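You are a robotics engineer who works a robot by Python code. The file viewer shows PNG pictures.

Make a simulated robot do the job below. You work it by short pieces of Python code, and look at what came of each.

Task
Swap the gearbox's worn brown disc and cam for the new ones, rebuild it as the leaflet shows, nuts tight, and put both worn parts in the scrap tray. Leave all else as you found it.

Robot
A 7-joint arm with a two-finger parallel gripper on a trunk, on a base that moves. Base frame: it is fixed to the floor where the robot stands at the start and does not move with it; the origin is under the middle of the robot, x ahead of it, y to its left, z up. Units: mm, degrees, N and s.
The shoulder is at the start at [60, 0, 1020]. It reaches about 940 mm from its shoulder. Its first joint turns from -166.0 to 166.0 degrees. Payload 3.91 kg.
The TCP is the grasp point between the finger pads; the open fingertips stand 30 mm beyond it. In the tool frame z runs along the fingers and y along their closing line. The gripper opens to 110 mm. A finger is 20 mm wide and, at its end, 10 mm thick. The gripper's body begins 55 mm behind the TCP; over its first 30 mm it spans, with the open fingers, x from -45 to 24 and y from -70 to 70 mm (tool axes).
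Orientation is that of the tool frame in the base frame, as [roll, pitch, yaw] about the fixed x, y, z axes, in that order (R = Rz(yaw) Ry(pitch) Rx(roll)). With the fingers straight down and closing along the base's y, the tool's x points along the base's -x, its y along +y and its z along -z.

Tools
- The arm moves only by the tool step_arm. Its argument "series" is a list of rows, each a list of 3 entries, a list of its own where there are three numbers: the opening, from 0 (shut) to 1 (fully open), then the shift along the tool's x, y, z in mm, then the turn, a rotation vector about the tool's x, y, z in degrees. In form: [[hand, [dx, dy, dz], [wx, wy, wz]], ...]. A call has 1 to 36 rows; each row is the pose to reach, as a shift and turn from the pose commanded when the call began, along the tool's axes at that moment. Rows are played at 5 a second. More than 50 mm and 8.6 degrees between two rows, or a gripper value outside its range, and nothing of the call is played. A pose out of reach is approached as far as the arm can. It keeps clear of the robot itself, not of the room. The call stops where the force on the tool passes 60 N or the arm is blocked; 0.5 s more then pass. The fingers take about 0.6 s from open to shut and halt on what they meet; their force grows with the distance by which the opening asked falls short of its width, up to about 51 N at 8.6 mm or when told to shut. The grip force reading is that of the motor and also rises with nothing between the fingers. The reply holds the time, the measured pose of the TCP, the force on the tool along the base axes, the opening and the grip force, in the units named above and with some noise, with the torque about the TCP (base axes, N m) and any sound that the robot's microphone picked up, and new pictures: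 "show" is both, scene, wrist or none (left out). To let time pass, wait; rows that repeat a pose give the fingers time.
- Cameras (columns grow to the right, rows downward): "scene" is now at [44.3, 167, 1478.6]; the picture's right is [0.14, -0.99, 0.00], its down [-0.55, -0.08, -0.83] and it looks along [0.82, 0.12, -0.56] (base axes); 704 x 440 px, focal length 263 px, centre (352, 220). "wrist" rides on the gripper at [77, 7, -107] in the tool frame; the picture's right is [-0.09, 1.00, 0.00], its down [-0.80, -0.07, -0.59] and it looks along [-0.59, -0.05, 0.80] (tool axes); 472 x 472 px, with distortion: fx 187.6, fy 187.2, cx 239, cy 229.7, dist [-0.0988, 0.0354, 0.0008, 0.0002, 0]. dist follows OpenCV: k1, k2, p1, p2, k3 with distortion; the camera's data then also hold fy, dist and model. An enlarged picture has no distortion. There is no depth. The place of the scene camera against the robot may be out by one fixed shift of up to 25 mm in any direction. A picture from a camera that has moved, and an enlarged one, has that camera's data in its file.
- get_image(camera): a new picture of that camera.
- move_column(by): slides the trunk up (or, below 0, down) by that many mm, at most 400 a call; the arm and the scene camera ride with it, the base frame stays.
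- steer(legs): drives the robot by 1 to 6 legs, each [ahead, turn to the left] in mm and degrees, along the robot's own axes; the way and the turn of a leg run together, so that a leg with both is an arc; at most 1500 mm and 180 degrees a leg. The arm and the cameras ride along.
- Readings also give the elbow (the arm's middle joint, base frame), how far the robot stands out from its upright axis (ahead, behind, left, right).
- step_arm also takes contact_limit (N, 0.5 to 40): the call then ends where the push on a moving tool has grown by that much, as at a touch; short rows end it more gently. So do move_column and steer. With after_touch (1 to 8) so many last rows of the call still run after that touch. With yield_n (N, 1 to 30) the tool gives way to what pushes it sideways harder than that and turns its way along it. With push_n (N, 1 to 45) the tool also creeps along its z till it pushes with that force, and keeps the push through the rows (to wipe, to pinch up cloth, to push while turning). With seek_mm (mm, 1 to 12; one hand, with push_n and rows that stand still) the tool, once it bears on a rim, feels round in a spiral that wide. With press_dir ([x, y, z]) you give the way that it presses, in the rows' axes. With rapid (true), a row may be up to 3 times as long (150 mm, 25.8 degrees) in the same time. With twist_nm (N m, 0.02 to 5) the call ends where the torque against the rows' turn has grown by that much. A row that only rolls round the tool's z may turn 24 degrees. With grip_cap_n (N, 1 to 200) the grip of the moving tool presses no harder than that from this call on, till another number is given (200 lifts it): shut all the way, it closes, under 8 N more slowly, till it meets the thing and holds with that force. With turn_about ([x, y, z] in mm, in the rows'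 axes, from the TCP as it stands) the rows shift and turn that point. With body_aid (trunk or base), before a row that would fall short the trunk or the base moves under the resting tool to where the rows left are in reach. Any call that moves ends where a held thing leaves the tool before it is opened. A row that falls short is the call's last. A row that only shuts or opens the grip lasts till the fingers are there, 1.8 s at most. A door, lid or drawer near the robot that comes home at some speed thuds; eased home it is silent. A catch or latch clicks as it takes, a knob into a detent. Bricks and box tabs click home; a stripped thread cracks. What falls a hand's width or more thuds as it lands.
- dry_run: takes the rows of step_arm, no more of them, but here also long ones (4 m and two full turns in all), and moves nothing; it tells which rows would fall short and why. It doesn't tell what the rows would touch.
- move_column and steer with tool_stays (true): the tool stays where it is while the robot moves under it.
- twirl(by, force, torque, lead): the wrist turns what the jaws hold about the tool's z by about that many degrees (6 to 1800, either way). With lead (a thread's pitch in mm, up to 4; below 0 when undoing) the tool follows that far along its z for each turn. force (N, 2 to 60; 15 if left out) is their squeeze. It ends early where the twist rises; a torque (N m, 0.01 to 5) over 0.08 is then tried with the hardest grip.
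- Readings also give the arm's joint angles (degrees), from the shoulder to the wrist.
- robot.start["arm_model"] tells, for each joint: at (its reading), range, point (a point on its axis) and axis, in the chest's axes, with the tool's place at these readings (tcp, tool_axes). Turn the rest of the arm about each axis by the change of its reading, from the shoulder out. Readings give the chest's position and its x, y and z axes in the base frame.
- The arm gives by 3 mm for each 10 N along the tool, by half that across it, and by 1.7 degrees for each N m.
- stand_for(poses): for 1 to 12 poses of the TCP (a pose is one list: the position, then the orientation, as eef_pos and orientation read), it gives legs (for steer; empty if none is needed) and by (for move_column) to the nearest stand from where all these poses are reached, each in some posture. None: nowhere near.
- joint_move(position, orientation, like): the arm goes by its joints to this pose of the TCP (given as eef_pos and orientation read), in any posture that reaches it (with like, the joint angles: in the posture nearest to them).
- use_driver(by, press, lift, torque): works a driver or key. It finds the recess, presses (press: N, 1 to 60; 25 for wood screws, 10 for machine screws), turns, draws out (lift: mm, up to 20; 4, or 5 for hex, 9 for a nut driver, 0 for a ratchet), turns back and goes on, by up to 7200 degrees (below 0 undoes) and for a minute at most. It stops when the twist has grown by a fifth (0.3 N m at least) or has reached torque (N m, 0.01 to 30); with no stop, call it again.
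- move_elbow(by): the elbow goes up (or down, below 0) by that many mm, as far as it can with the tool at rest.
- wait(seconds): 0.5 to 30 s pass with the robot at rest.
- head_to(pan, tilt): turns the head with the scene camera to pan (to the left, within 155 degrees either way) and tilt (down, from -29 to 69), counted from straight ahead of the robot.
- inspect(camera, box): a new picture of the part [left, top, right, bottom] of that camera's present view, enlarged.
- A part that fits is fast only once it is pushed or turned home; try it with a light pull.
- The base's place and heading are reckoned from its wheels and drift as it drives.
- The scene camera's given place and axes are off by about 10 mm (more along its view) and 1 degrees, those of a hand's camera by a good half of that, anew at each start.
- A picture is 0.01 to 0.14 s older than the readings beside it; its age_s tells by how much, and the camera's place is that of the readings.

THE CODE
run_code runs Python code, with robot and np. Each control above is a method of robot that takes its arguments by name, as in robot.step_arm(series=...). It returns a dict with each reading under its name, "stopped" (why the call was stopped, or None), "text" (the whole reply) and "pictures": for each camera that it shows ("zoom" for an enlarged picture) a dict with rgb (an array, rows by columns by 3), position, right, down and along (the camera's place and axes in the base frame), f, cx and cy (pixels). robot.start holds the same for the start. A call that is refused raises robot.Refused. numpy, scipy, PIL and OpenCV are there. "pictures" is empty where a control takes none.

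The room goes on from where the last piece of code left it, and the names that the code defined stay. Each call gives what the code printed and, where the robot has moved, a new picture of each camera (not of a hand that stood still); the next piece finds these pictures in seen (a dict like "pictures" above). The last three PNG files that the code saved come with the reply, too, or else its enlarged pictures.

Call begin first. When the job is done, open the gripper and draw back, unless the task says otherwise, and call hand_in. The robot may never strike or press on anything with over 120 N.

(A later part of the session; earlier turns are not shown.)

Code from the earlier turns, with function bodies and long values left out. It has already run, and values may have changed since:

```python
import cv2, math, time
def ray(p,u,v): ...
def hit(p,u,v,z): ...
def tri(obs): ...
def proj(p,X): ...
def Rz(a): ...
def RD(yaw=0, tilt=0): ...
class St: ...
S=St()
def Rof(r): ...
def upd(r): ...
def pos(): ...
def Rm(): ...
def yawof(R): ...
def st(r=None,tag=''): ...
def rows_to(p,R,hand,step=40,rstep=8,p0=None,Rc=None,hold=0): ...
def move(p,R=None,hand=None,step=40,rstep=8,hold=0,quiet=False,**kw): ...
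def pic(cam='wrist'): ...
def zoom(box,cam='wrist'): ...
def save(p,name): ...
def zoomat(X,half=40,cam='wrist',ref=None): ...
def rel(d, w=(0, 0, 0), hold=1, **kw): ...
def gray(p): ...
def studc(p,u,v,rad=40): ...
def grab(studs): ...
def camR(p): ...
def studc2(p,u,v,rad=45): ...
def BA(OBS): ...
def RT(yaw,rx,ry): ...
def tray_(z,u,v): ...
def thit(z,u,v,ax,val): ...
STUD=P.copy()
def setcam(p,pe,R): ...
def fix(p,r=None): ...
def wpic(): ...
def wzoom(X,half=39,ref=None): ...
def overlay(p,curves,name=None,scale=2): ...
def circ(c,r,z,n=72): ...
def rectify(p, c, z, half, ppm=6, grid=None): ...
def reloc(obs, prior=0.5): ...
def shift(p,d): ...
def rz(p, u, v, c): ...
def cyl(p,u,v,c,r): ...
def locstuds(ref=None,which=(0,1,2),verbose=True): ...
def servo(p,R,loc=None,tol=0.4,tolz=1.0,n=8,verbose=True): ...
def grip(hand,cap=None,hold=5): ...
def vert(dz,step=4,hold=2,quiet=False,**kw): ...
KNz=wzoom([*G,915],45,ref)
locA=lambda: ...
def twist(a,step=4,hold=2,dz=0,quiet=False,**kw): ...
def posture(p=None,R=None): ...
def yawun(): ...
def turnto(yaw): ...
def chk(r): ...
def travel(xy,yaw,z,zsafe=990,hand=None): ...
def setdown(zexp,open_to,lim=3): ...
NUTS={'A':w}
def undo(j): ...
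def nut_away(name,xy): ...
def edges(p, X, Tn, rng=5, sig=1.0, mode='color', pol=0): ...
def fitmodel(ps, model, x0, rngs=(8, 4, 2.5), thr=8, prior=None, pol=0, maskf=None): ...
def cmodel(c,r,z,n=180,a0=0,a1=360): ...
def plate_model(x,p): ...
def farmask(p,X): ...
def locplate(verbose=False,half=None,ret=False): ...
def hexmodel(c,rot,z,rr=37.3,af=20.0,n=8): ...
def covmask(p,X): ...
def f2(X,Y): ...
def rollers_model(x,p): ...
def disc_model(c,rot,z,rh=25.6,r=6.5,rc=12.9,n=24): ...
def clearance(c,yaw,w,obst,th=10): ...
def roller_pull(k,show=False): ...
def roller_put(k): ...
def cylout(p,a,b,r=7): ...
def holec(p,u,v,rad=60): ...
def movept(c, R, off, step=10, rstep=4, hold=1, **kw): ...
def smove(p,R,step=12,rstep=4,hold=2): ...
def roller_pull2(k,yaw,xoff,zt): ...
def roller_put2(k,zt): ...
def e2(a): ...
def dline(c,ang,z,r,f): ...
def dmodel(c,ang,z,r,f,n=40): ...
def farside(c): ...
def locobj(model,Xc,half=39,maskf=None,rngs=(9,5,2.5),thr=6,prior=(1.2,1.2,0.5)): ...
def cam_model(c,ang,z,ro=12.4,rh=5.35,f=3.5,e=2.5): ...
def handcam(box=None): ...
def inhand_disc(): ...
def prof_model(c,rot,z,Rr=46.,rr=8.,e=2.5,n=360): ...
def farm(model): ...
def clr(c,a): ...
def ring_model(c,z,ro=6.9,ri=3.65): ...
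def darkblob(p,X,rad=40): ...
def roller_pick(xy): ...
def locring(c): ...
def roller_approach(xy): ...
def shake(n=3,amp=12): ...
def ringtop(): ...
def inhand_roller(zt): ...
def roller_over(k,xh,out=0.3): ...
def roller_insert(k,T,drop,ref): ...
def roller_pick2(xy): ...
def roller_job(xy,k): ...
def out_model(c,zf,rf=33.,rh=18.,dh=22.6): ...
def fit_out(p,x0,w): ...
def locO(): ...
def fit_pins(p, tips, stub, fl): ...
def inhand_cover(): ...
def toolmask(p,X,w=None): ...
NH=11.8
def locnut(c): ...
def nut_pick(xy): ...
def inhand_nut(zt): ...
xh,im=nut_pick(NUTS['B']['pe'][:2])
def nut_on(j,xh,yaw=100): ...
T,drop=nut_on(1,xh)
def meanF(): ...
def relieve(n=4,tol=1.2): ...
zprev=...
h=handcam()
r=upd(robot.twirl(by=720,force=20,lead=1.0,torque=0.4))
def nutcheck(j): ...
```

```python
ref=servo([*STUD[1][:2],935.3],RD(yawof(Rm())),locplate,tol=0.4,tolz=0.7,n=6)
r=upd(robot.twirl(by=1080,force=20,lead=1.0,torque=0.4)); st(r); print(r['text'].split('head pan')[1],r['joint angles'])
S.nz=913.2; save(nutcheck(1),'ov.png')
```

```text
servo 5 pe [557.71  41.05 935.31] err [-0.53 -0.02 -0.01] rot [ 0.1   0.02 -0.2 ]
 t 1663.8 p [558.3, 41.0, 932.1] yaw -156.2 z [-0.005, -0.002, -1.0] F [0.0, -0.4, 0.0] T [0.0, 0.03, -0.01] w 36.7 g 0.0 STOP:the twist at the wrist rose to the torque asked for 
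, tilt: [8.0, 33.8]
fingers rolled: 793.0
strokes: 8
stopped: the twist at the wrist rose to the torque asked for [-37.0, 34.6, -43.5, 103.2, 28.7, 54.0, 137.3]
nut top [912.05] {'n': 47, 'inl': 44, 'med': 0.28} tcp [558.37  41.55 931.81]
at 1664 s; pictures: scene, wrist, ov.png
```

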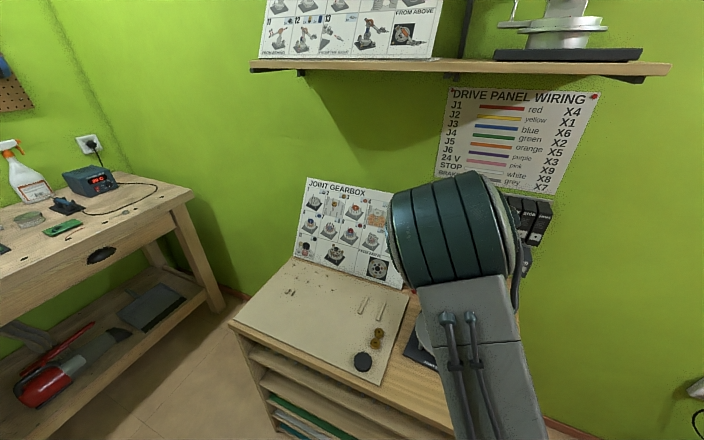

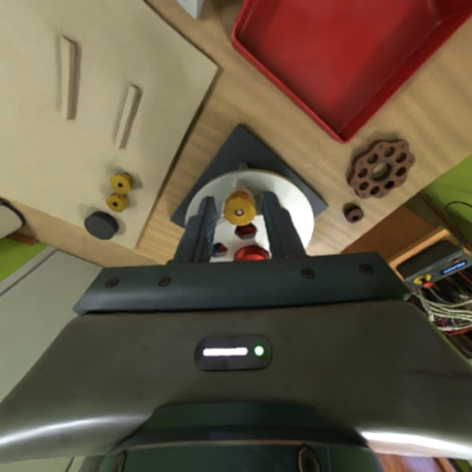

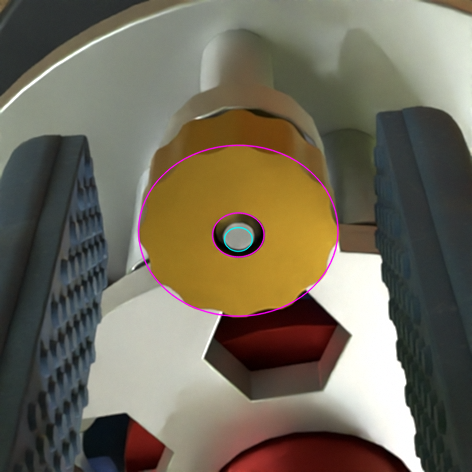

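```python
chk(vert(45,step=8)); turnto(0)
xh,im=nut_pick(NUTS['C']['pe'][:2])
def nut_down(j,T,drop):
    zprev=None
    for i in range(4):
        F=relieve()
        r=vert(-6,step=0.5,contact_limit=5)
        ref=locplate(); print('nut bottom',ref['pe'][2]-drop,'off',ref['pe'][:2]-T)
        if zprev is not None and abs(ref['pe'][2]-zprev)<0.4: break
        zprev=ref['pe'][2]
    relieve()
    assert ref['pe'][2]-drop<908.5
def nut_run(j):
    r=upd(robot.twirl(by=720,force=20,lead=1.0,torque=0.4)); st(r); print(r.get('fingers rolled'),r['joint angles'])
    S.nz=915.2; i1=nutcheck(j)
    if r['stopped']: return i1
    ref=servo([*STUD[j][:2],935.3],RD(yawof(Rm())),locplate,tol=0.4,tolz=0.7,n=6)
    for i in range(2):
        r=upd(robot.twirl(by=1080,force=20,lead=1.0,torque=0.4)); st(r); print(r.get('fingers rolled'),r['joint angles'])
        if r['stopped']: break
    S.nz=913.0; return np.hstack([i1,nutcheck(j)])
T,drop=nut_on(2,xh,yaw=100)
nut_down(2,T,drop)
h=handcam()
save(np.hstack([im,h['rgb']]),'ov.png')
```

```text
vert t 1665.5 p [556.2, 41.5, 977.5] yaw -156.2 z [-0.002, -0.003, -1.0] F [-0.6, 0.5, -0.5] T [-0.01, -0.02, -0.01] w 0.0 g 0.0  
 t 1670.7 p [496.9, 183.1, 865.1] yaw -0.0 z [-0.003, 0.002, -1.0] F [0.0, -0.6, -0.2] T [0.0, -0.01, 0.01] w 38.2 g 0.1  
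(array([495.31, 177.54,   3.36]), {'n': 51, 'inl': 51, 'med': 0.08})
Traceback (most recent call last):
  File "code104", line 3, in <module>
    xh,im=nut_pick(NUTS['C']['pe'][:2])
          ~~~~~~~~^^^^^^^^^^^^^^^^^^^^^
  File "code99", line 19, in nut_pick
    assert np.linalg.norm(x-np.array(xy))<4 and S.pinfo[1]['med']<1.2
           ^^^^^^^^^^^^^^^^^^^^^^^^^^^^^^^^^^^^^^^^^^^^^^^^^^^^^^^^^^
AssertionError
at 1671 s; pictures: scene, wrist, 2110_zoom.png
```

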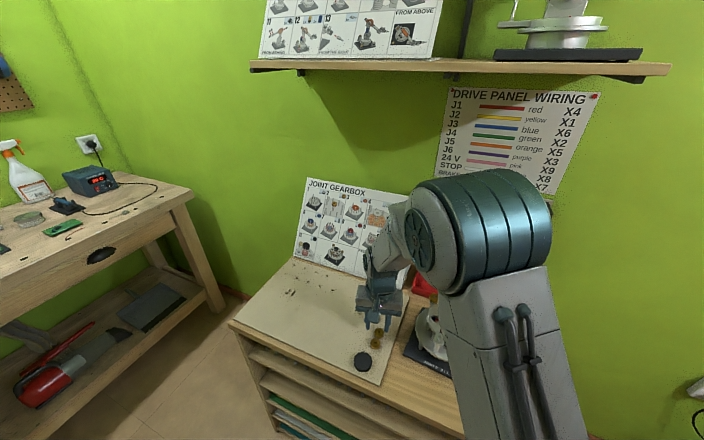

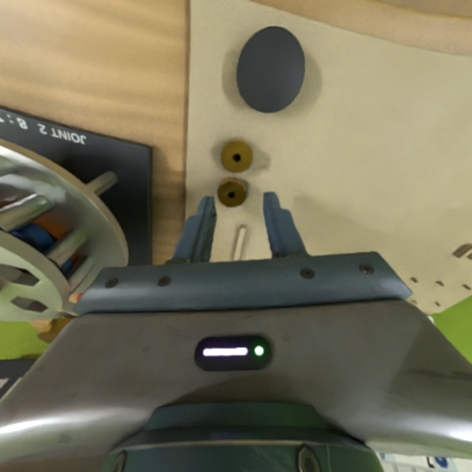

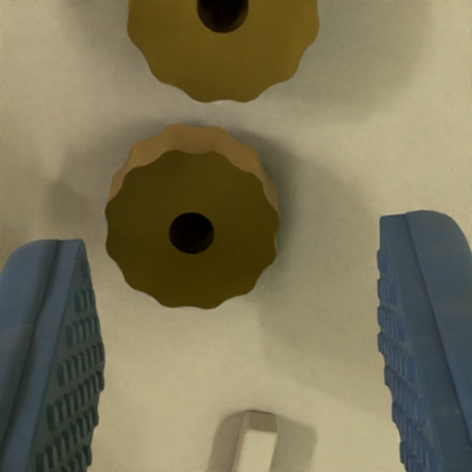

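```python
def nut_down(j,T,drop):
    zprev=None
    for i in range(4):
        F=relieve()
        r=vert(-6,step=0.5,contact_limit=5)
        ref=locplate(); print('nut bottom',ref['pe'][2]-drop,'off',ref['pe'][:2]-T)
        if zprev is not None and abs(ref['pe'][2]-zprev)<0.4: break
        zprev=ref['pe'][2]
    relieve()
    assert ref['pe'][2]-drop<908.5
def nut_run(j):
    r=upd(robot.twirl(by=720,force=20,lead=1.0,torque=0.4)); st(r); print(r.get('fingers rolled'),r['joint angles']); S.hand=0.34
    S.nz=915.2; i1=nutcheck(j)
    if r['stopped']: return i1
    ref=servo([*STUD[j][:2],935.3],RD(yawof(Rm())),locplate,tol=0.4,tolz=0.7,n=6)
    for i in range(2):
        r=upd(robot.twirl(by=1080,force=20,lead=1.0,torque=0.4)); st(r); print(r.get('fingers rolled'),r['joint angles']); S.hand=0.34
        if r['stopped']: break
    S.nz=913.0; return np.hstack([i1,nutcheck(j)])
xh,im=nut_pick((495.3,177.5))
T,drop=nut_on(2,xh,yaw=100)
nut_down(2,T,drop)
h=handcam()
save(np.hstack([im,h['rgb']]),'ov.png')
```

```text
t 1674.5 p [496.3, 178.8, 865.1] yaw 0.2 z [0.004, -0.003, -1.0] F [-0.8, -0.6, -1.1] T [0.04, 0.02, 0.01] w 38.2 g 0.0  
(array([496.32, 178.38,   3.36]), {'n': 51, 'inl': 51, 'med': 0.09})
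 t 1675.6 p [496.3, 178.2, 856.4] yaw 0.2 z [0.002, -0.003, -1.0] F [-0.2, 0.9, 0.1] T [-0.02, 0.0, -0.02] w 38.2 g 0.1  
servo 2 pe [496.6  178.2  854.78] err [-0.28  0.18 -0.78] rot [-0.  -0.1  0.1]
servo 2 pe [496.62 178.58 839.18] err [-0.3  -0.2   0.22] rot [-0.  -0.1  0.1]
(array([495.53, 177.19,   3.39]), {'n': 51, 'inl': 51, 'med': 0.07})
grip t 1683.2 p [495.2, 177.1, 839.7] yaw -0.1 z [-0.003, 0.0, -1.0] F [-0.3, -0.4, 0.3] T [-0.01, 0.0, 0.0] w 23.4 g 21.6  
in hand [ 0.85 -0.28  3.27] -20.01404580159715 {'n': 16, 'inl': 9, 'med': 0.42}
 t 1688.0 p [495.7, 177.3, 960.3] yaw -0.1 z [-0.003, 0.0, -1.0] F [0.4, 0.3, -0.2] T [0.02, 0.04, 0.0] w 23.4 g 22.0  
 t 1692.7 p [501.8, -60.2, 960.6] yaw 99.8 z [-0.004, 0.003, -1.0] F [0.1, 0.4, -1.5] T [0.02, 0.01, 0.0] w 23.4 g 22.1  
servo 2 pe [499.99 -58.63 947.75] err [-0.23 -0.27  0.07] rot [-0.06 -0.21  0.2 ]
{'n': 72, 'inl': 63, 'med': 0.29}
vert t 1699.0 p [499.0, -57.5, 935.1] yaw 99.9 z [-0.004, 0.001, -1.0] F [-1.4, 2.3, 0.7] T [0.04, 0.02, 0.0] w 23.4 g 21.9 STOP:stopped in row 22: the force on the tool changed by as much as was asked; the commanded pose now lies on the row's line, as far along as the tool got 
plate [-0.12 -1.07  0.62] {'n': 73, 'inl': 65, 'med': 0.18} pe [499.41 -57.83 935.67]
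nut bottom 903.8586383847577 off [-0.35  1.08]
  F [-0.2   2.27  0.33]
  F [-0.47  2.46  0.43]
  F [-0.31  2.46  0.33]
  F [0.14 0.16 0.35]
vert t 1706.6 p [499.0, -57.5, 935.1] yaw 99.9 z [-0.005, 0.001, -1.0] F [0.2, 0.1, 0.9] T [0.0, 0.07, 0.01] w 23.4 g 22.1 STOP:stopped in row 5: the force on the tool changed by as much as was asked; the commanded pose now lies on the row's line, as far along as the tool got 
nut bottom 903.7426793935246 off [-0.29  1.08]
  F [ 0.59 -0.24  0.06]
vert t 1709.3 p [499.0, -57.5, 935.1] yaw 99.9 z [-0.005, 0.001, -1.0] F [0.7, 0.2, 0.2] T [0.04, 0.08, 0.01] w 23.4 g 21.9 STOP:stopped in row 6: the force on the tool changed by as much as was asked; the commanded pose now lies on the row's line, as far along as the tool got 
nut bottom 903.8382603286432 off [-0.29  1.06]
  F [ 0.14 -0.2   0.11]
at 1710 s; pictures: scene, wrist, ov.png
```

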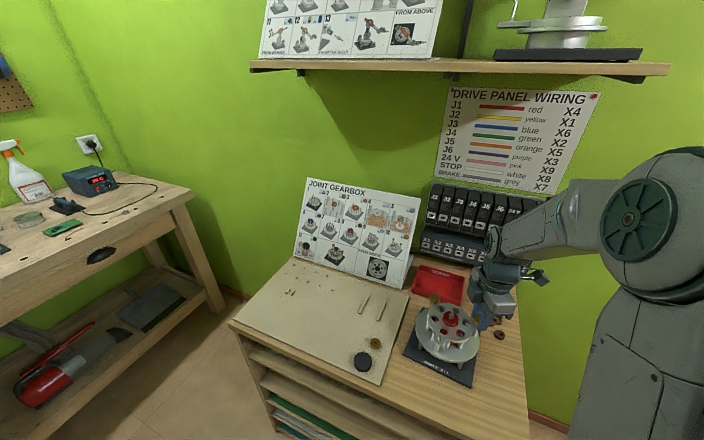

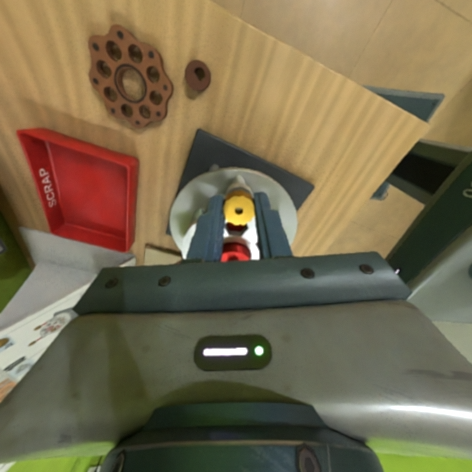

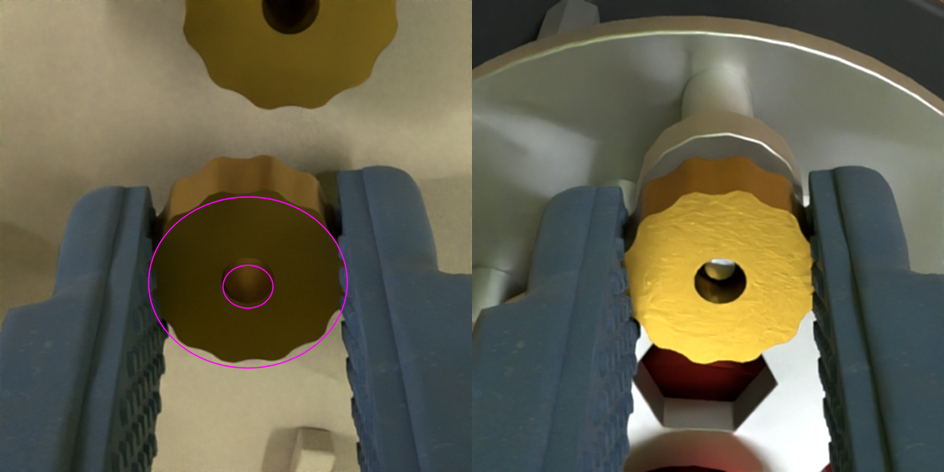

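```python
r=upd(robot.twirl(by=1080,force=20,lead=1.5,torque=0.4)); st(r); print(r.get('fingers rolled'),r['joint angles']); S.hand=0.34
S.nz=913.0; save(nutcheck(2),'ov.png')
```

```text
t 1766.2 p [499.6, -58.4, 932.5] yaw -81.1 z [-0.017, 0.006, -1.0] F [0.1, 0.3, -0.3] T [-0.04, 0.01, 0.04] w 36.7 g 0.0  
1080.0 [-11.9, 22.9, -23.6, 113.8, 12.6, 46.8, 62.1]
nut top [911.18] {'n': 13, 'inl': 5, 'med': 0.77} tcp [499.9  -57.7  933.01]
at 1766 s; pictures: scene, wrist, ov.png
```

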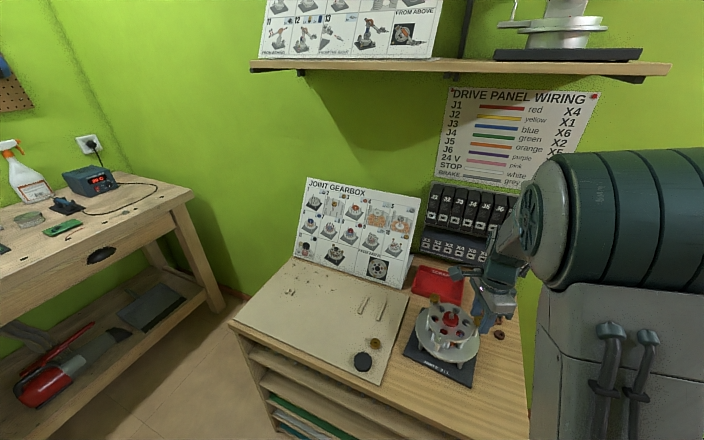

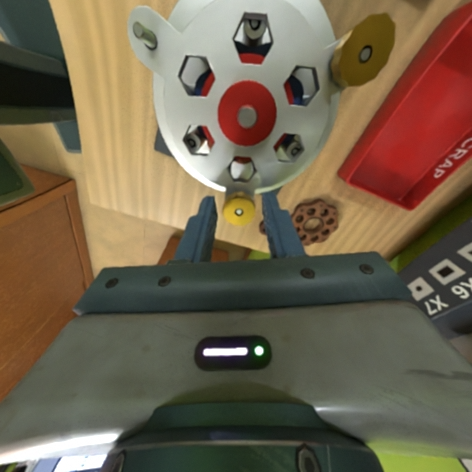

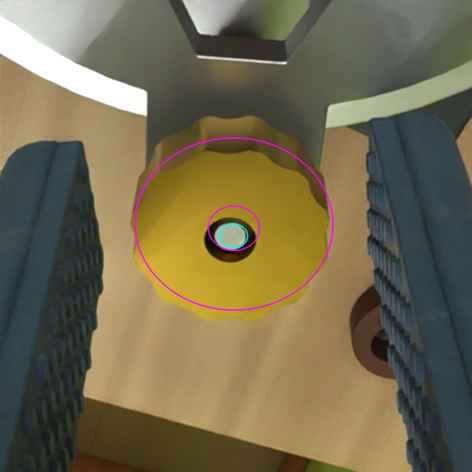

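```python
def locstud1(j):
    return lambda: locstuds(which=(j,),verbose=False)
chk(move(pos(),RD(yawof(Rm())),hold=2))
ref=servo([*STUD[2][:2],934.3],RD(yawof(Rm())),locplate,tol=0.4,tolz=0.7,n=6)
r=upd(robot.twirl(by=900,force=20,lead=1.0,torque=0.4)); st(r); print(r.get('fingers rolled'),r['joint angles']); S.hand=0.34
z=wzoom(STUD[2],39)
```

```text
t 1766.9 p [500.0, -58.0, 932.4] yaw -81.0 z [0.002, -0.001, -1.0] F [0.2, -0.3, -0.7] T [-0.03, 0.0, -0.03] w 36.7 g 0.1  
servo 5 pe [500.55 -57.13 934.01] err [-0.66 -0.88  0.29] rot [ 0.08  0.11 -0.  ]
 t 1816.7 p [500.1, -58.1, 932.7] yaw -123.5 z [0.004, -0.0, -1.0] F [-0.4, 0.9, -0.1] T [-0.05, -0.01, -0.01] w 37.6 g 0.1 STOP:the twist at the wrist rose to the torque asked for 
396.0 [-20.0, 23.9, -33.4, 114.7, 18.1, 46.2, 99.6]
at 1817 s; pictures: scene, wrist, 2189_zoom.png, 2192_zoom.png, 2195_zoom.png
```

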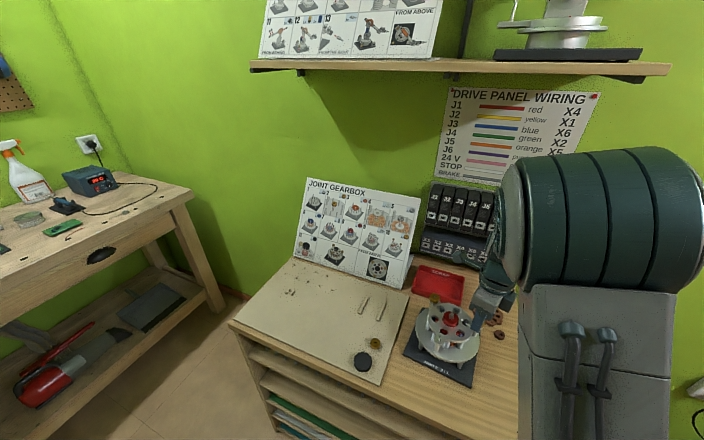

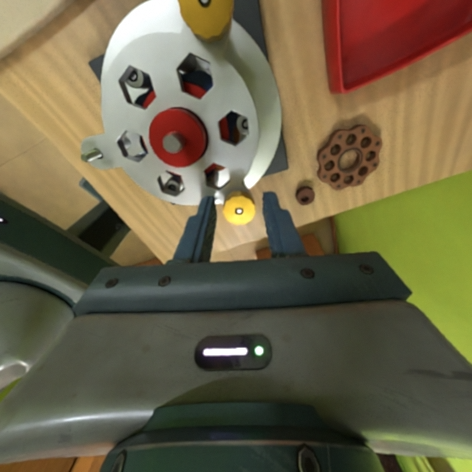

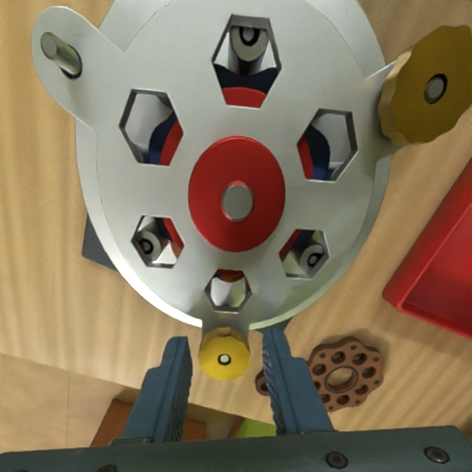

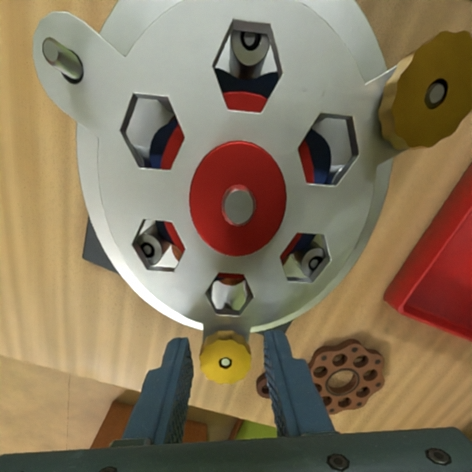

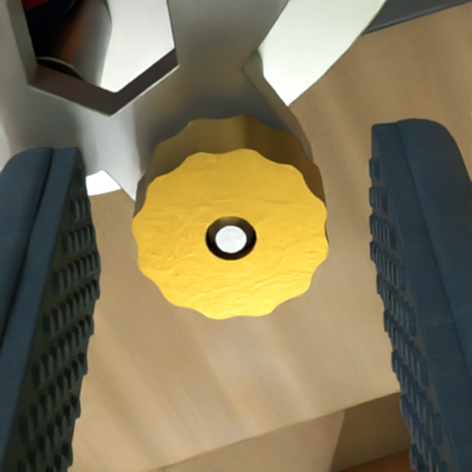

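```python
chk(vert(45,step=8)); turnto(0)
xh,im=nut_pick((463.5,184.5))
T,drop=nut_on(0,xh,yaw=100)
nut_down(0,T,drop)
h=handcam()
save(np.hstack([im,h['rgb']]),'ov.png')
```

```text
vert t 1818.4 p [497.4, -56.8, 978.3] yaw -123.3 z [0.004, -0.0, -1.0] F [0.1, -0.1, 0.9] T [0.0, -0.03, 0.01] w 37.6 g 0.0  
 t 1824.2 p [464.5, 185.6, 865.3] yaw 0.3 z [0.004, -0.003, -1.0] F [-0.4, 0.8, 0.6] T [-0.01, 0.0, -0.01] w 38.7 g 0.1  
(array([464.35, 185.57,   3.36]), {'n': 51, 'inl': 51, 'med': 0.09})
 t 1825.3 p [464.6, 183.9, 855.5] yaw -0.2 z [-0.004, -0.003, -1.0] F [-0.8, 0.1, 0.7] T [0.02, 0.02, -0.03] w 38.7 g 0.0  
servo 3 pe [463.2  185.38 854.15] err [ 1.15  0.19 -0.15] rot [0.2 0.2 0.2]
servo 4 pe [464.77 185.18 839.4 ] err [-0.42  0.39  0.  ] rot [-0.3  0.1  0.2]
(array([464.2 , 185.44,   3.36]), {'n': 51, 'inl': 51, 'med': 0.07})
grip t 1834.8 p [464.4, 184.7, 839.5] yaw -0.2 z [0.002, 0.005, -1.0] F [0.4, -0.1, -0.1] T [0.0, 0.03, 0.02] w 23.4 g 23.5  
in hand [-0.6  -0.15  3.43] -19.748299986973393 {'n': 48, 'inl': 47, 'med': 0.13}
 t 1839.4 p [463.1, 185.4, 959.0] yaw -0.2 z [0.002, 0.005, -1.0] F [-0.9, 0.3, 0.1] T [0.01, 0.01, 0.01] w 23.4 g 23.5  
 t 1844.1 p [443.1, 41.7, 961.2] yaw 100.0 z [0.003, -0.008, -1.0] F [-0.3, 0.1, -0.5] T [-0.01, 0.02, -0.02] w 23.4 g 23.7  
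servo 5 pe [442.62  41.35 947.38] err [-0.13  0.3   0.17] rot [-0.12  0.08  0.  ]
{'n': 138, 'inl': 112, 'med': 0.3}
vert t 1852.3 p [442.4, 42.6, 935.9] yaw 100.0 z [0.001, 0.004, -1.0] F [0.3, 2.9, 0.1] T [0.07, 0.01, 0.0] w 23.4 g 23.0 STOP:stopped in row 20: the force on the tool changed by as much as was asked; the commanded pose now lies on the row's line, as far along as the tool got 
plate [-0.36 -0.34  0.89] {'n': 122, 'inl': 103, 'med': 0.27} pe [442.26  42.24 936.38]
nut bottom 904.828748734609 off [-0.23  0.58]
  F [-0.75  2.81  0.39]
  F [-0.87  2.95  0.26]
  F [-0.71  3.14  0.52]
  F [-0.16  0.2  -0.02]
vert t 1859.8 p [442.4, 42.6, 935.9] yaw 100.0 z [0.001, 0.002, -1.0] F [-0.8, -0.3, -0.4] T [0.01, -0.01, 0.03] w 23.4 g 23.3 STOP:stopped in row 5: the force on the tool changed by as much as was asked; the commanded pose now lies on the row's line, as far along as the tool got 
nut bottom 904.6979234686564 off [-0.29  0.63]
  F [-0.06 -0.35  0.12]
vert t 1862.3 p [442.4, 42.6, 935.9] yaw 100.0 z [0.001, 0.002, -1.0] F [-0.9, -0.4, 0.7] T [-0.01, 0.0, 0.05] w 23.4 g 23.2 STOP:stopped in row 5: the force on the tool changed by as much as was asked; the commanded pose now lies on the row's line, as far along as the tool got 
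nut bottom 904.7322309697857 off [-0.29  0.62]
  F [ 0.04 -0.62  0.55]
at 1863 s; pictures: scene, wrist, ov.png
```

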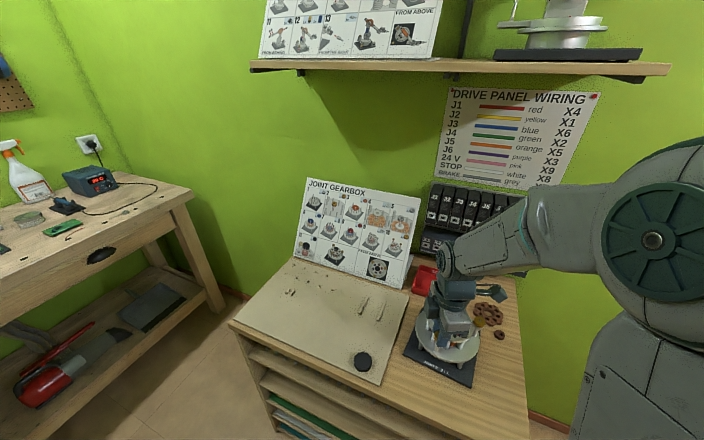

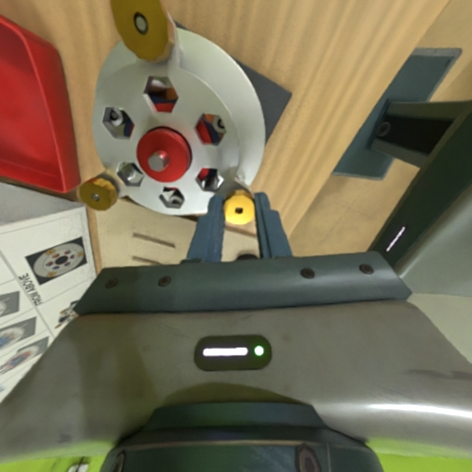

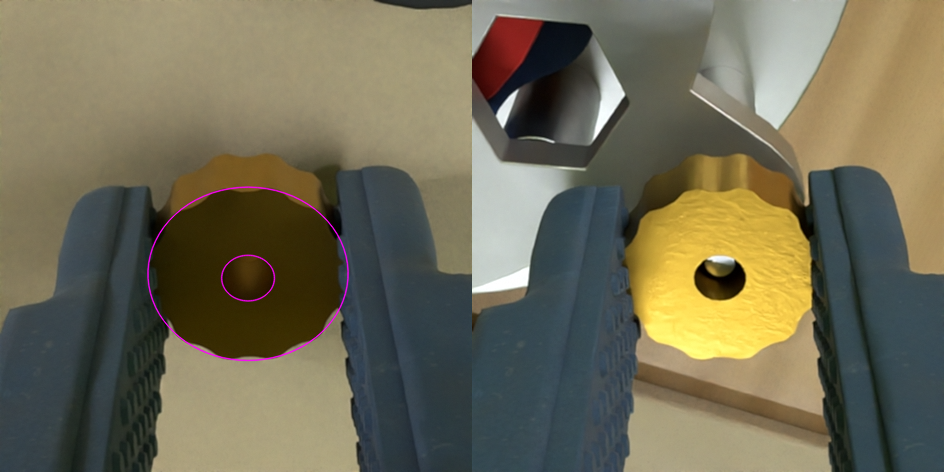

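```python
tot=0
r=upd(robot.twirl(by=720,force=20,lead=1.0,torque=0.4)); st(r); print(r.get('fingers rolled'),r['joint angles']); S.hand=0.34; tot+=r['fingers rolled']
chk(move(pos(),RD(yawof(Rm())),hold=2))
ref=servo([*STUD[0][:2],935.3],RD(yawof(Rm())),locplate,tol=0.45,tolz=0.7,n=7)
for i in range(2):
    r=upd(robot.twirl(by=1000,force=20,lead=1.0,torque=0.4)); st(r); print(r.get('fingers rolled'),r['joint angles']); S.hand=0.34; tot+=r['fingers rolled']
    if r['stopped']: break
print(tot)
z=wzoom(STUD[0],39)
```

```text
t 1900.9 p [442.8, 41.3, 932.6] yaw -80.2 z [-0.01, 0.007, -1.0] F [0.5, -0.7, -1.2] T [0.03, -0.03, 0.01] w 37.3 g 0.0  
720.0 [-42.2, 18.1, -41.6, 125.1, 18.2, 43.2, 68.6]
 t 1901.6 p [442.5, 41.5, 932.5] yaw -80.1 z [-0.0, -0.0, -1.0] F [-0.4, 0.5, -0.2] T [0.01, -0.01, -0.05] w 37.3 g 0.1  
servo 1 pe [442.56  40.83 935.58] err [ 0.18  0.26 -0.28] rot [-0.02  0.1   0.  ]
 t 1967.5 p [442.3, 41.8, 932.8] yaw -119.6 z [-0.006, -0.007, -1.0] F [-1.0, 0.4, 0.3] T [0.0, 0.0, 0.03] w 37.3 g 0.0 STOP:the twist at the wrist rose to the torque asked for 
750.0 [-48.7, 20.0, -48.9, 125.3, 21.3, 43.7, 105.4]
1470.0
at 1968 s; pictures: scene, wrist, 2277_zoom.png, 2280_zoom.png, 2283_zoom.png
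```

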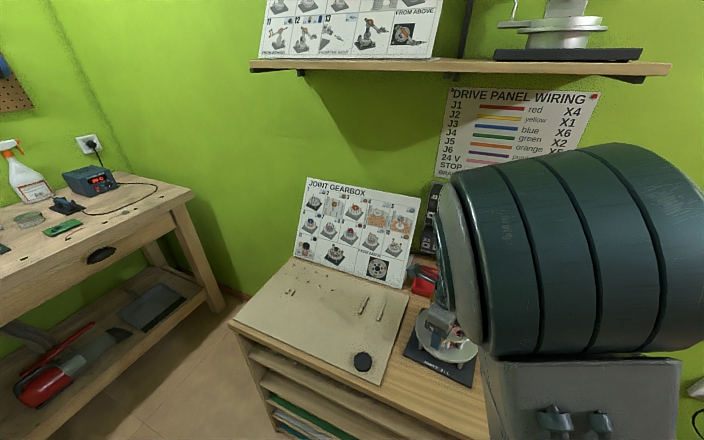

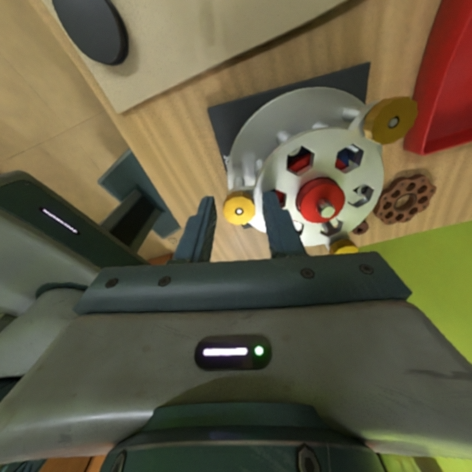

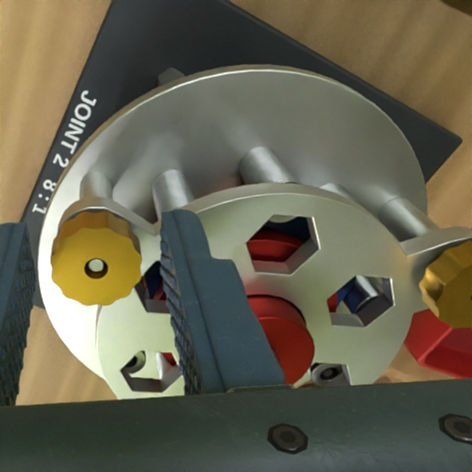

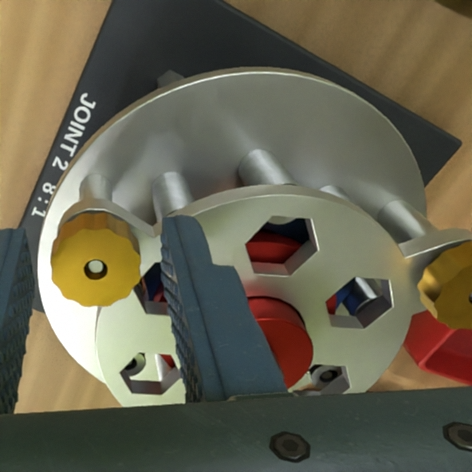

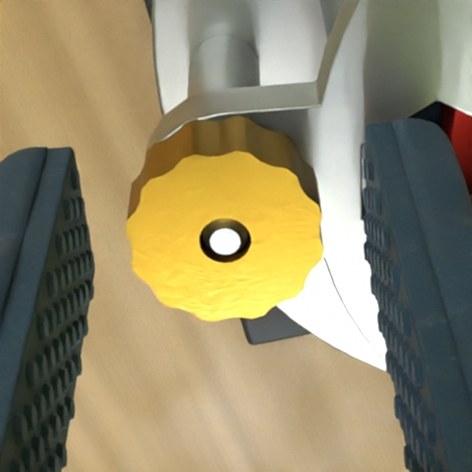

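```python
def nut_test(j):
    loc=locstud1(j)
    travel(STUD[j][:2],0,950,zsafe=965,hand=0.36)
    ref=locstuds(which=(j,),verbose=False)
    chk(vert(933.0-ref['pe'][2],step=3,contact_limit=5,quiet=True))
    ref=servo([*STUD[j][:2],933.0],RD(0),loc,tolz=0.8,n=6)
    z0=handcam()
    r=grip(0,200,6); y0=yawof(Rm()); out=[]
    for i in range(10):
        r=twist(1.0,step=1,hold=2,quiet=True); out.append((round(y0-yawof(Rm()),1),r['ft_torque'][2]))
        if abs(r['ft_torque'][2])>0.42: break
    print(j,out,'heard' in r['text'])
    grip(0.36,hold=4)
    chk(move(pos(),RD(0),hold=2,quiet=True))
    z1=handcam()
    chk(vert(30,step=6,quiet=True))
    return np.vstack([z0['rgb'],z1['rgb']])
chk(vert(35,step=8)); turnto(0)
ims=[nut_test(j) for j in (0,1,2)]
save(np.hstack(ims),'nuts.png')
```

```text
vert t 1969.0 p [440.5, 39.7, 969.2] yaw -119.6 z [-0.006, -0.007, -1.0] F [-0.8, 0.5, -0.3] T [0.0, 0.0, 0.01] w 37.3 g 0.1  
 t 1973.0 p [443.6, 43.1, 947.8] yaw -0.1 z [0.0, 0.005, -1.0] F [0.1, 0.5, -0.1] T [-0.02, -0.01, 0.02] w 39.2 g 0.1  
servo 5 pe [443.21  41.07 932.06] err [-0.47  0.02  0.94] rot [ 0.2 -0.1  0.1]
grip t 1979.9 p [442.1, 41.5, 932.2] yaw -0.1 z [-0.002, -0.003, -1.0] F [-0.9, 0.3, 1.1] T [0.04, -0.05, 0.02] w 24.6 g 50.7  
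0 [(0.4, 0.24), (1.7, 0.28), (2.5, 0.19), (3.6, 0.21), (4.5, 0.32), (5.7, 0.23), (6.7, 0.28), (7.9, 0.21), (8.5, 0.2), (9.7, 0.19)] False
grip t 1988.1 p [442.1, 41.3, 932.0] yaw -10.4 z [-0.0, -0.002, -1.0] F [-0.4, 0.6, 0.2] T [0.0, 0.0, 0.0] w 39.4 g 0.1  
 t 1993.1 p [556.5, 40.5, 949.2] yaw 0.1 z [0.0, -0.003, -1.0] F [0.1, -0.4, 0.5] T [0.0, -0.02, 0.03] w 39.4 g 0.0  
servo 5 pe [557.44  41.09 932.98] err [-0.26 -0.06  0.02] rot [ 0.1 -0.1  0.3]
grip t 2000.0 p [556.4, 41.0, 933.2] yaw -0.3 z [-0.002, -0.002, -1.0] F [-0.7, -0.6, -0.4] T [-0.01, -0.02, 0.0] w 24.6 g 50.7  
1 [(0.4, 0.22), (1.6, 0.23), (2.6, 0.19), (3.6, 0.16), (4.7, 0.13), (5.6, 0.14), (6.8, 0.16), (7.5, 0.19), (8.9, 0.13), (9.7, 0.11)] False
grip t 2009.2 p [557.2, 41.0, 933.4] yaw -10.5 z [-0.004, -0.001, -1.0] F [-0.7, -0.5, 0.5] T [0.0, 0.01, 0.03] w 39.3 g 0.1  
 t 2015.2 p [501.4, -59.6, 953.0] yaw -0.1 z [-0.002, 0.005, -1.0] F [-0.7, 0.6, 0.6] T [0.01, 0.0, 0.02] w 39.3 g 0.0  
servo 1 pe [499.67 -58.06 933.52] err [ 0.22  0.04 -0.52] rot [ 0.2 -0.   0.2]
grip t 2019.4 p [499.1, -57.4, 933.4] yaw -0.2 z [-0.0, -0.002, -1.0] F [0.8, 1.2, 0.2] T [-0.02, -0.04, 0.07] w 24.4 g 51.1  
2 [(0.4, 0.27), (1.6, 0.26), (2.3, 0.3), (3.3, 0.32), (4.5, 0.29), (5.2, 0.34), (6.4, 0.29), (7.5, 0.27), (8.4, 0.16), (9.5, 0.28)] False
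grip t 2028.4 p [499.9, -58.9, 934.0] yaw -10.3 z [-0.002, 0.0, -1.0] F [0.2, -0.3, -0.6] T [-0.03, -0.01, 0.0] w 39.6 g 0.1
at 2031 s; pictures: scene, wrist, nuts.png
```

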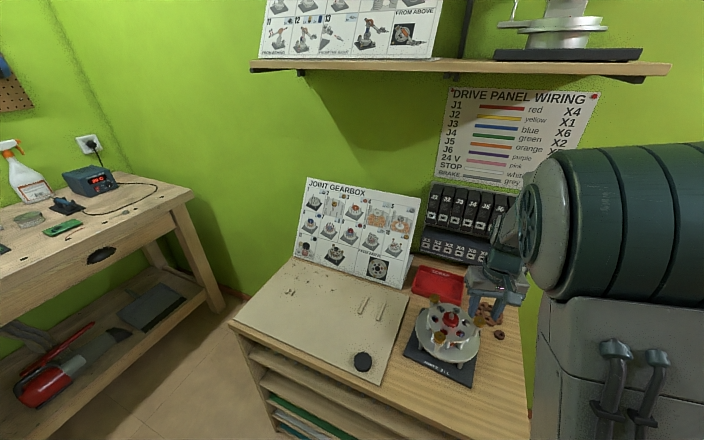

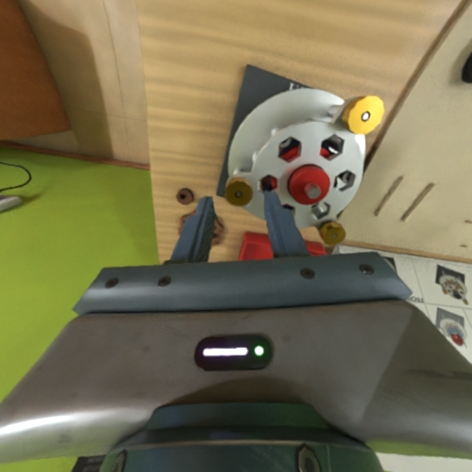

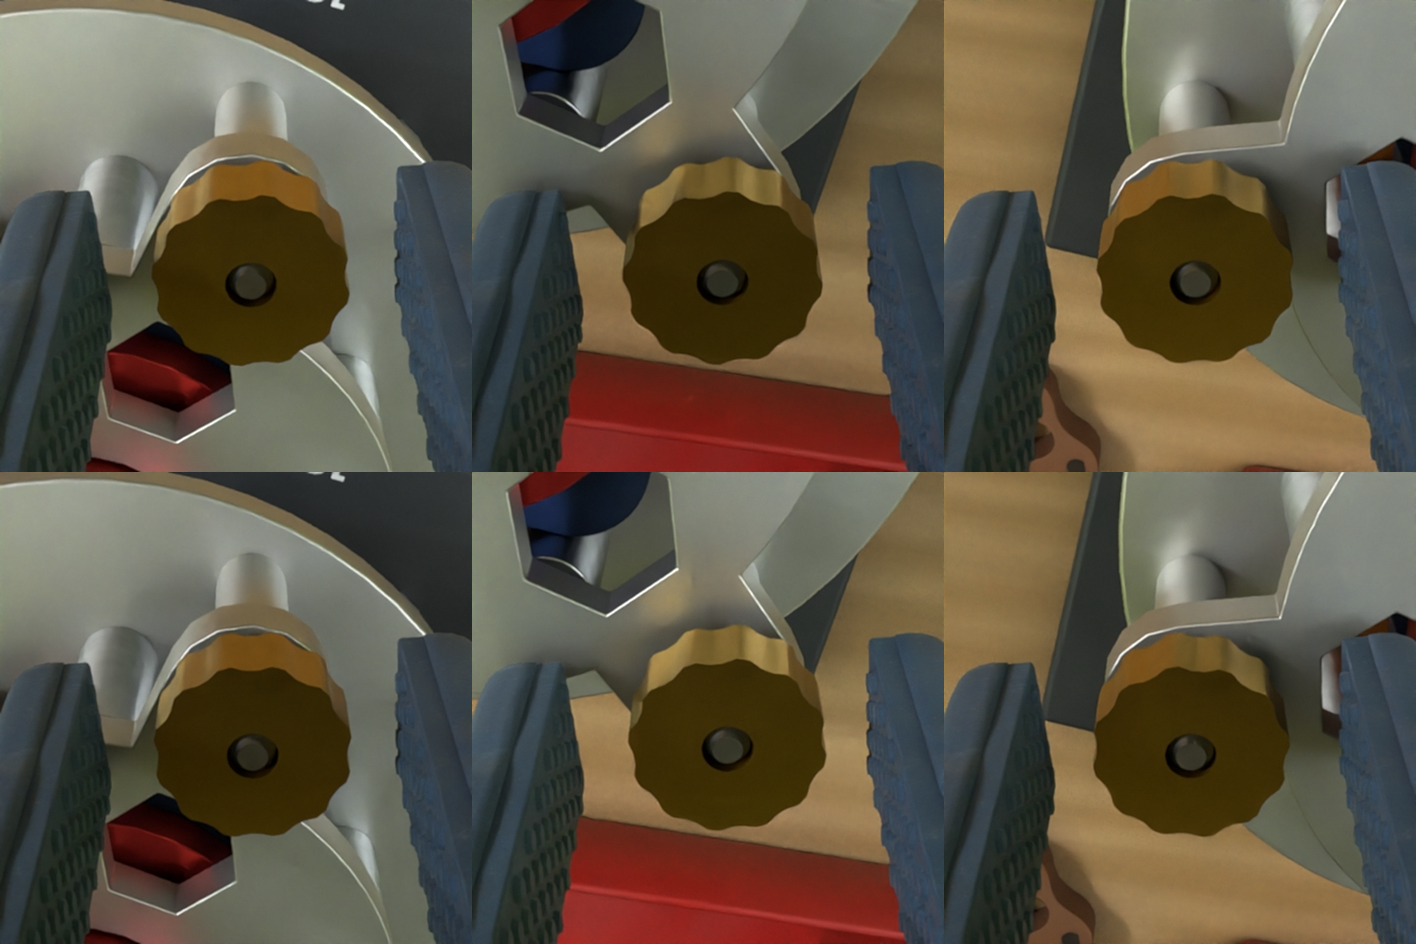

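```python
hc0=handcam()
def knurl(rgb):
    p=dict(hc0); p['rgb']=rgb
    best=None
    c0=hit(p,250,282,-20)[:2]
    def m(x,p):
        a=np.radians(np.linspace(-100,100,150)); r=x[3]+0.4*np.cos(12*(a-np.radians(x[2])))
        N=np.c_[np.cos(a),np.sin(a),0*a]; return np.array([x[0],x[1],-20])+r[:,None]*N,N
    x,info=fitmodel([p],lambda x,p:cmodel(x[:2],x[2],-20,150,-110,110),[*c0,12.6],rngs=(10,6,5),thr=3,prior=[2,2,.3])
    X,N=cmodel(x[:2],x[2],-20,150,-90,90); e,n,g=edges(p,X,N,5)
    Pp=np.array([hit(p,u,v,-20)[:2] for u,v in e])-x[:2]; a=np.arctan2(Pp[:,1],Pp[:,0]); r=np.linalg.norm(Pp,axis=1)
    A=np.c_[np.cos(12*a),np.sin(12*a),np.ones_like(a),np.cos(a),np.sin(a)]; s=np.linalg.lstsq(A,r,rcond=None)[0]
    return round(math.degrees(math.atan2(s[1],s[0]))/12,1),round(math.hypot(s[0],s[1]),2)
for im in ims: print(knurl(im[:472]),knurl(im[472:]))
```

```text
(-13.8, 0.37) (11.5, 0.33)
(-9.8, 0.37) (-12.6, 0.36)
(12.8, 0.36) (4.9, 0.37)
at 2031 s; pictures: 2394_zoom.png
```

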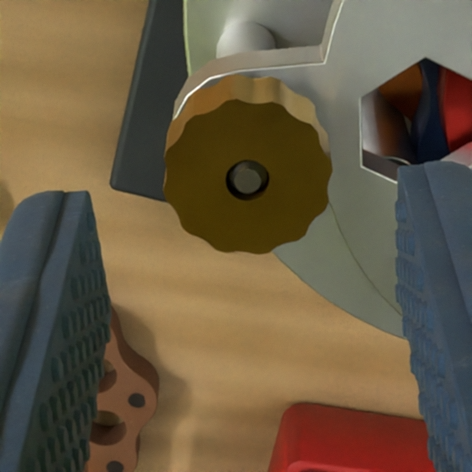

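```python
def nut_snug(j,n=2):
    loc=locstud1(j)
    if np.linalg.norm(pos()[:2]-STUD[j][:2])>5: travel(STUD[j][:2],0,950,zsafe=965,hand=0.36)
    ref=locstuds(which=(j,),verbose=False)
    chk(vert(933.0-ref['pe'][2],step=3,contact_limit=5,quiet=True))
    ref=servo([*STUD[j][:2],933.0],RD(0),loc,tolz=0.8,n=6)
    print('knurl',knurl(handcam()['rgb'])[0]+yawof(Rm()))
    for k in range(n):
        r=grip(0,200,6); y0=yawof(Rm()); out=[]
        for i in range(4):
            r=twist(4.0,step=2,hold=0,quiet=True,twist_nm=0.5); out.append((round(y0-yawof(Rm()),1),r['ft_torque'][2]))
            if abs(r['ft_torque'][2])>0.5 or r['stopped']: break
        print(j,out,'heard' in r['text'])
        grip(0.36,hold=4)
        chk(move(pos(),RD(0),hold=2,quiet=True))
        print('knurl',knurl(handcam()['rgb'])[0]+yawof(Rm()))
    chk(vert(30,step=6,quiet=True))
nut_snug(2)
```

```text
servo 5 pe [499.13 -58.32 932.9 ] err [0.76 0.3  0.1 ] rot [ 0.2  0.4 -0.1]
knurl 5.49930186475481
grip t 2038.5 p [497.7, -58.0, 931.2] yaw 0.3 z [0.0, -0.003, -1.0] F [-1.5, 2.1, 0.9] T [-0.01, 0.04, 0.12] w 23.9 g 51.1  
2 [(3.1, 0.5), (7.4, 0.48), (11.2, 0.49), (15.3, 0.46)] False
grip t 2042.6 p [497.8, -57.7, 931.1] yaw -16.1 z [-0.001, -0.003, -1.0] F [-0.8, 0.6, 0.0] T [0.0, 0.0, -0.04] w 39.9 g 0.1  
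knurl -9.199476399496518
grip t 2045.3 p [499.8, -59.3, 930.4] yaw 0.0 z [0.002, 0.005, -1.0] F [0.4, 0.2, 1.1] T [0.04, 0.01, -0.06] w 23.6 g 51.1  
2 [(3.6, -0.01), (7.0, 0.45), (10.6, 0.52)] False
grip t 2048.7 p [498.4, -58.2, 930.1] yaw -11.9 z [0.005, 0.001, -1.0] F [-0.5, -0.2, 0.1] T [0.02, 0.01, -0.01] w 40.1 g 0.0  
knurl -12.299825466853282
at 2051 s; pictures: scene, wrist, 2415_zoom.png, 2423_zoom.png, 2430_zoom.png
```

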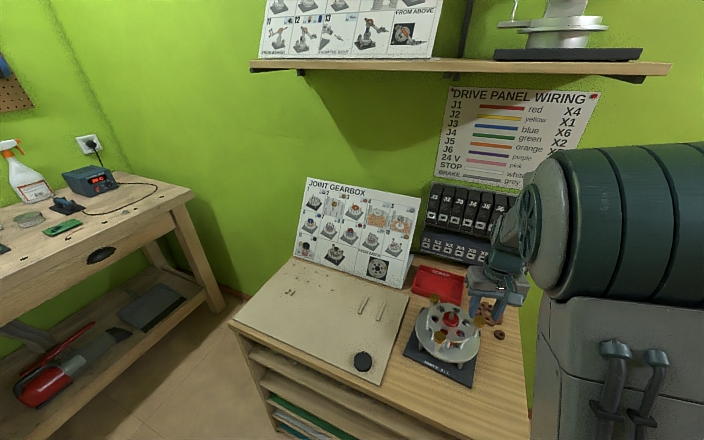

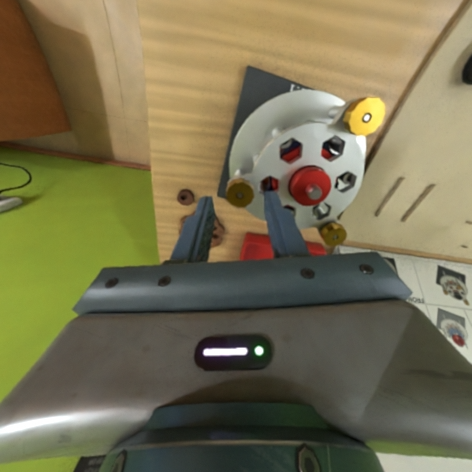

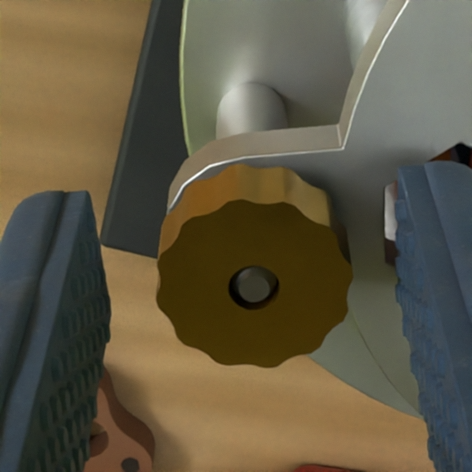

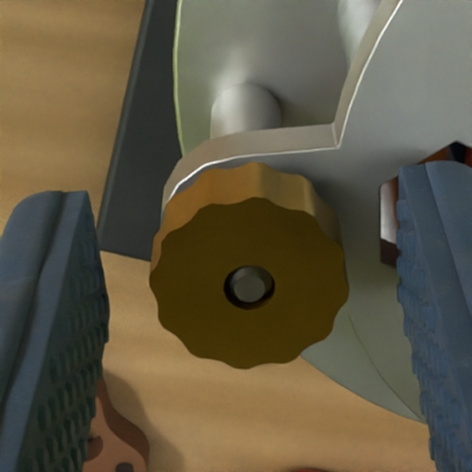

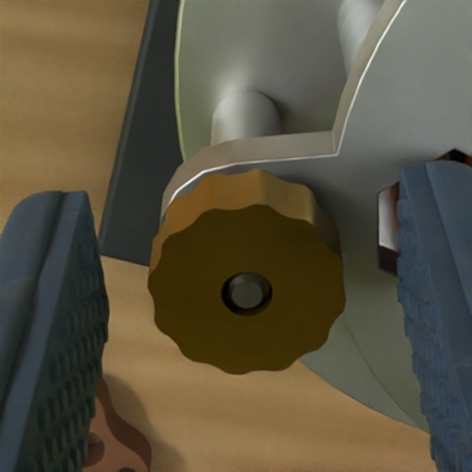

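```python
print(pos(), yawof(Rm()), S.hand)
r=robot.get_image(camera='scene')
save(r['pictures']['scene']['rgb'],'sc.png')
```

```text
[498.5 -59.3 961.3] 0.10008726650690533 0.36
at 2051 s; pictures: sc.png
```

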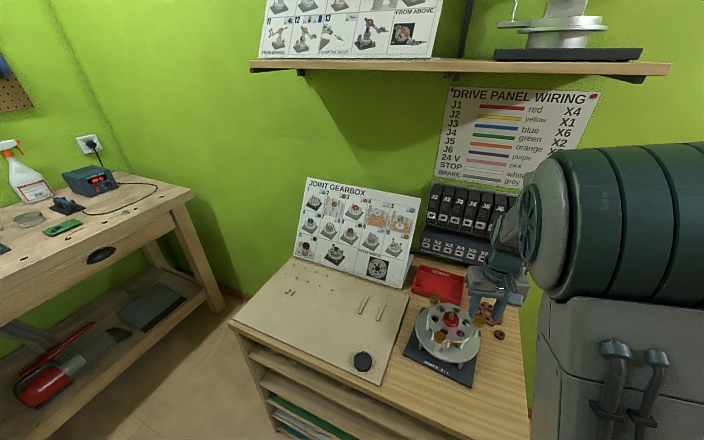

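```python
z=zoom([285,170,435,295],'scene'); save(z['rgb'],'leaf.png')
z=zoom([230,255,420,390],'scene'); save(z['rgb'],'mat.png')
z=zoom([395,255,535,395],'scene'); save(z['rgb'],'gb.png')
```

```text
at 2051 s; pictures: leaf.png, mat.png, gb.png
```

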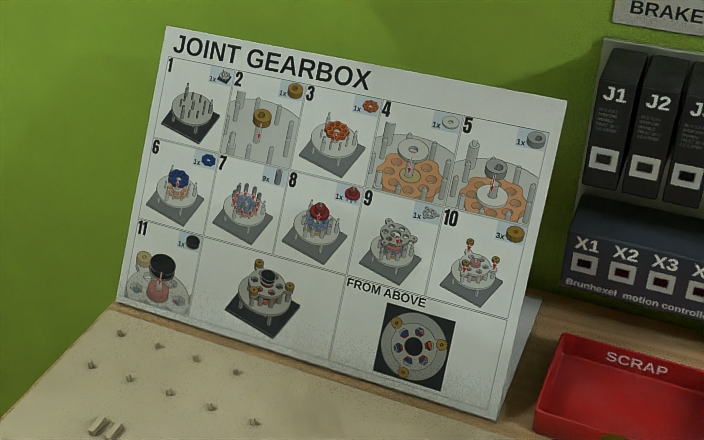

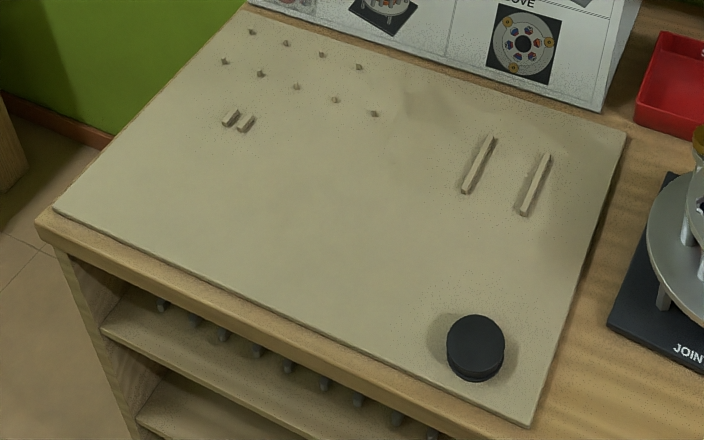

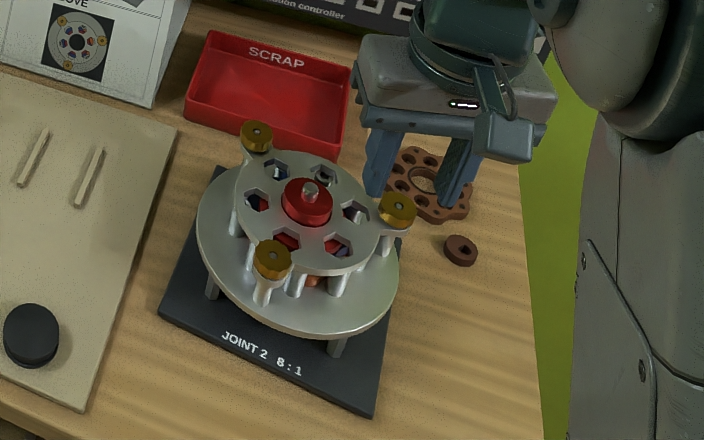

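```python
travel((411.5,211.5),0.2,880,zsafe=985,hand=0.6)
ref=wpic()
z=wzoom([411.5,211.5,820],55,ref)
x,info=fitmodel([z],lambda x,p:cmodel(x[:2],21.75,822.5),[411.5,211.5],rngs=(10,5,2.5),thr=4,maskf=toolmask)
print(x,info,ref['pe'])
overlay(z,[circ(x,21.75,822.5),circ(x,21.75,807.5)],'k.png')
save(KNz['rgb'],'knz.png')
```

```text
t 2056.1 p [410.0, 210.7, 881.5] yaw 0.1 z [0.003, 0.003, -1.0] F [-1.0, -0.4, -0.5] T [0.01, 0.0, -0.03] w 66.0 g 0.1  
[410.98 210.78] {'n': 157, 'inl': 119, 'med': 0.19} [410.73 211.36 880.72]
at 2056 s; pictures: scene, wrist, k.png, knz.png
```

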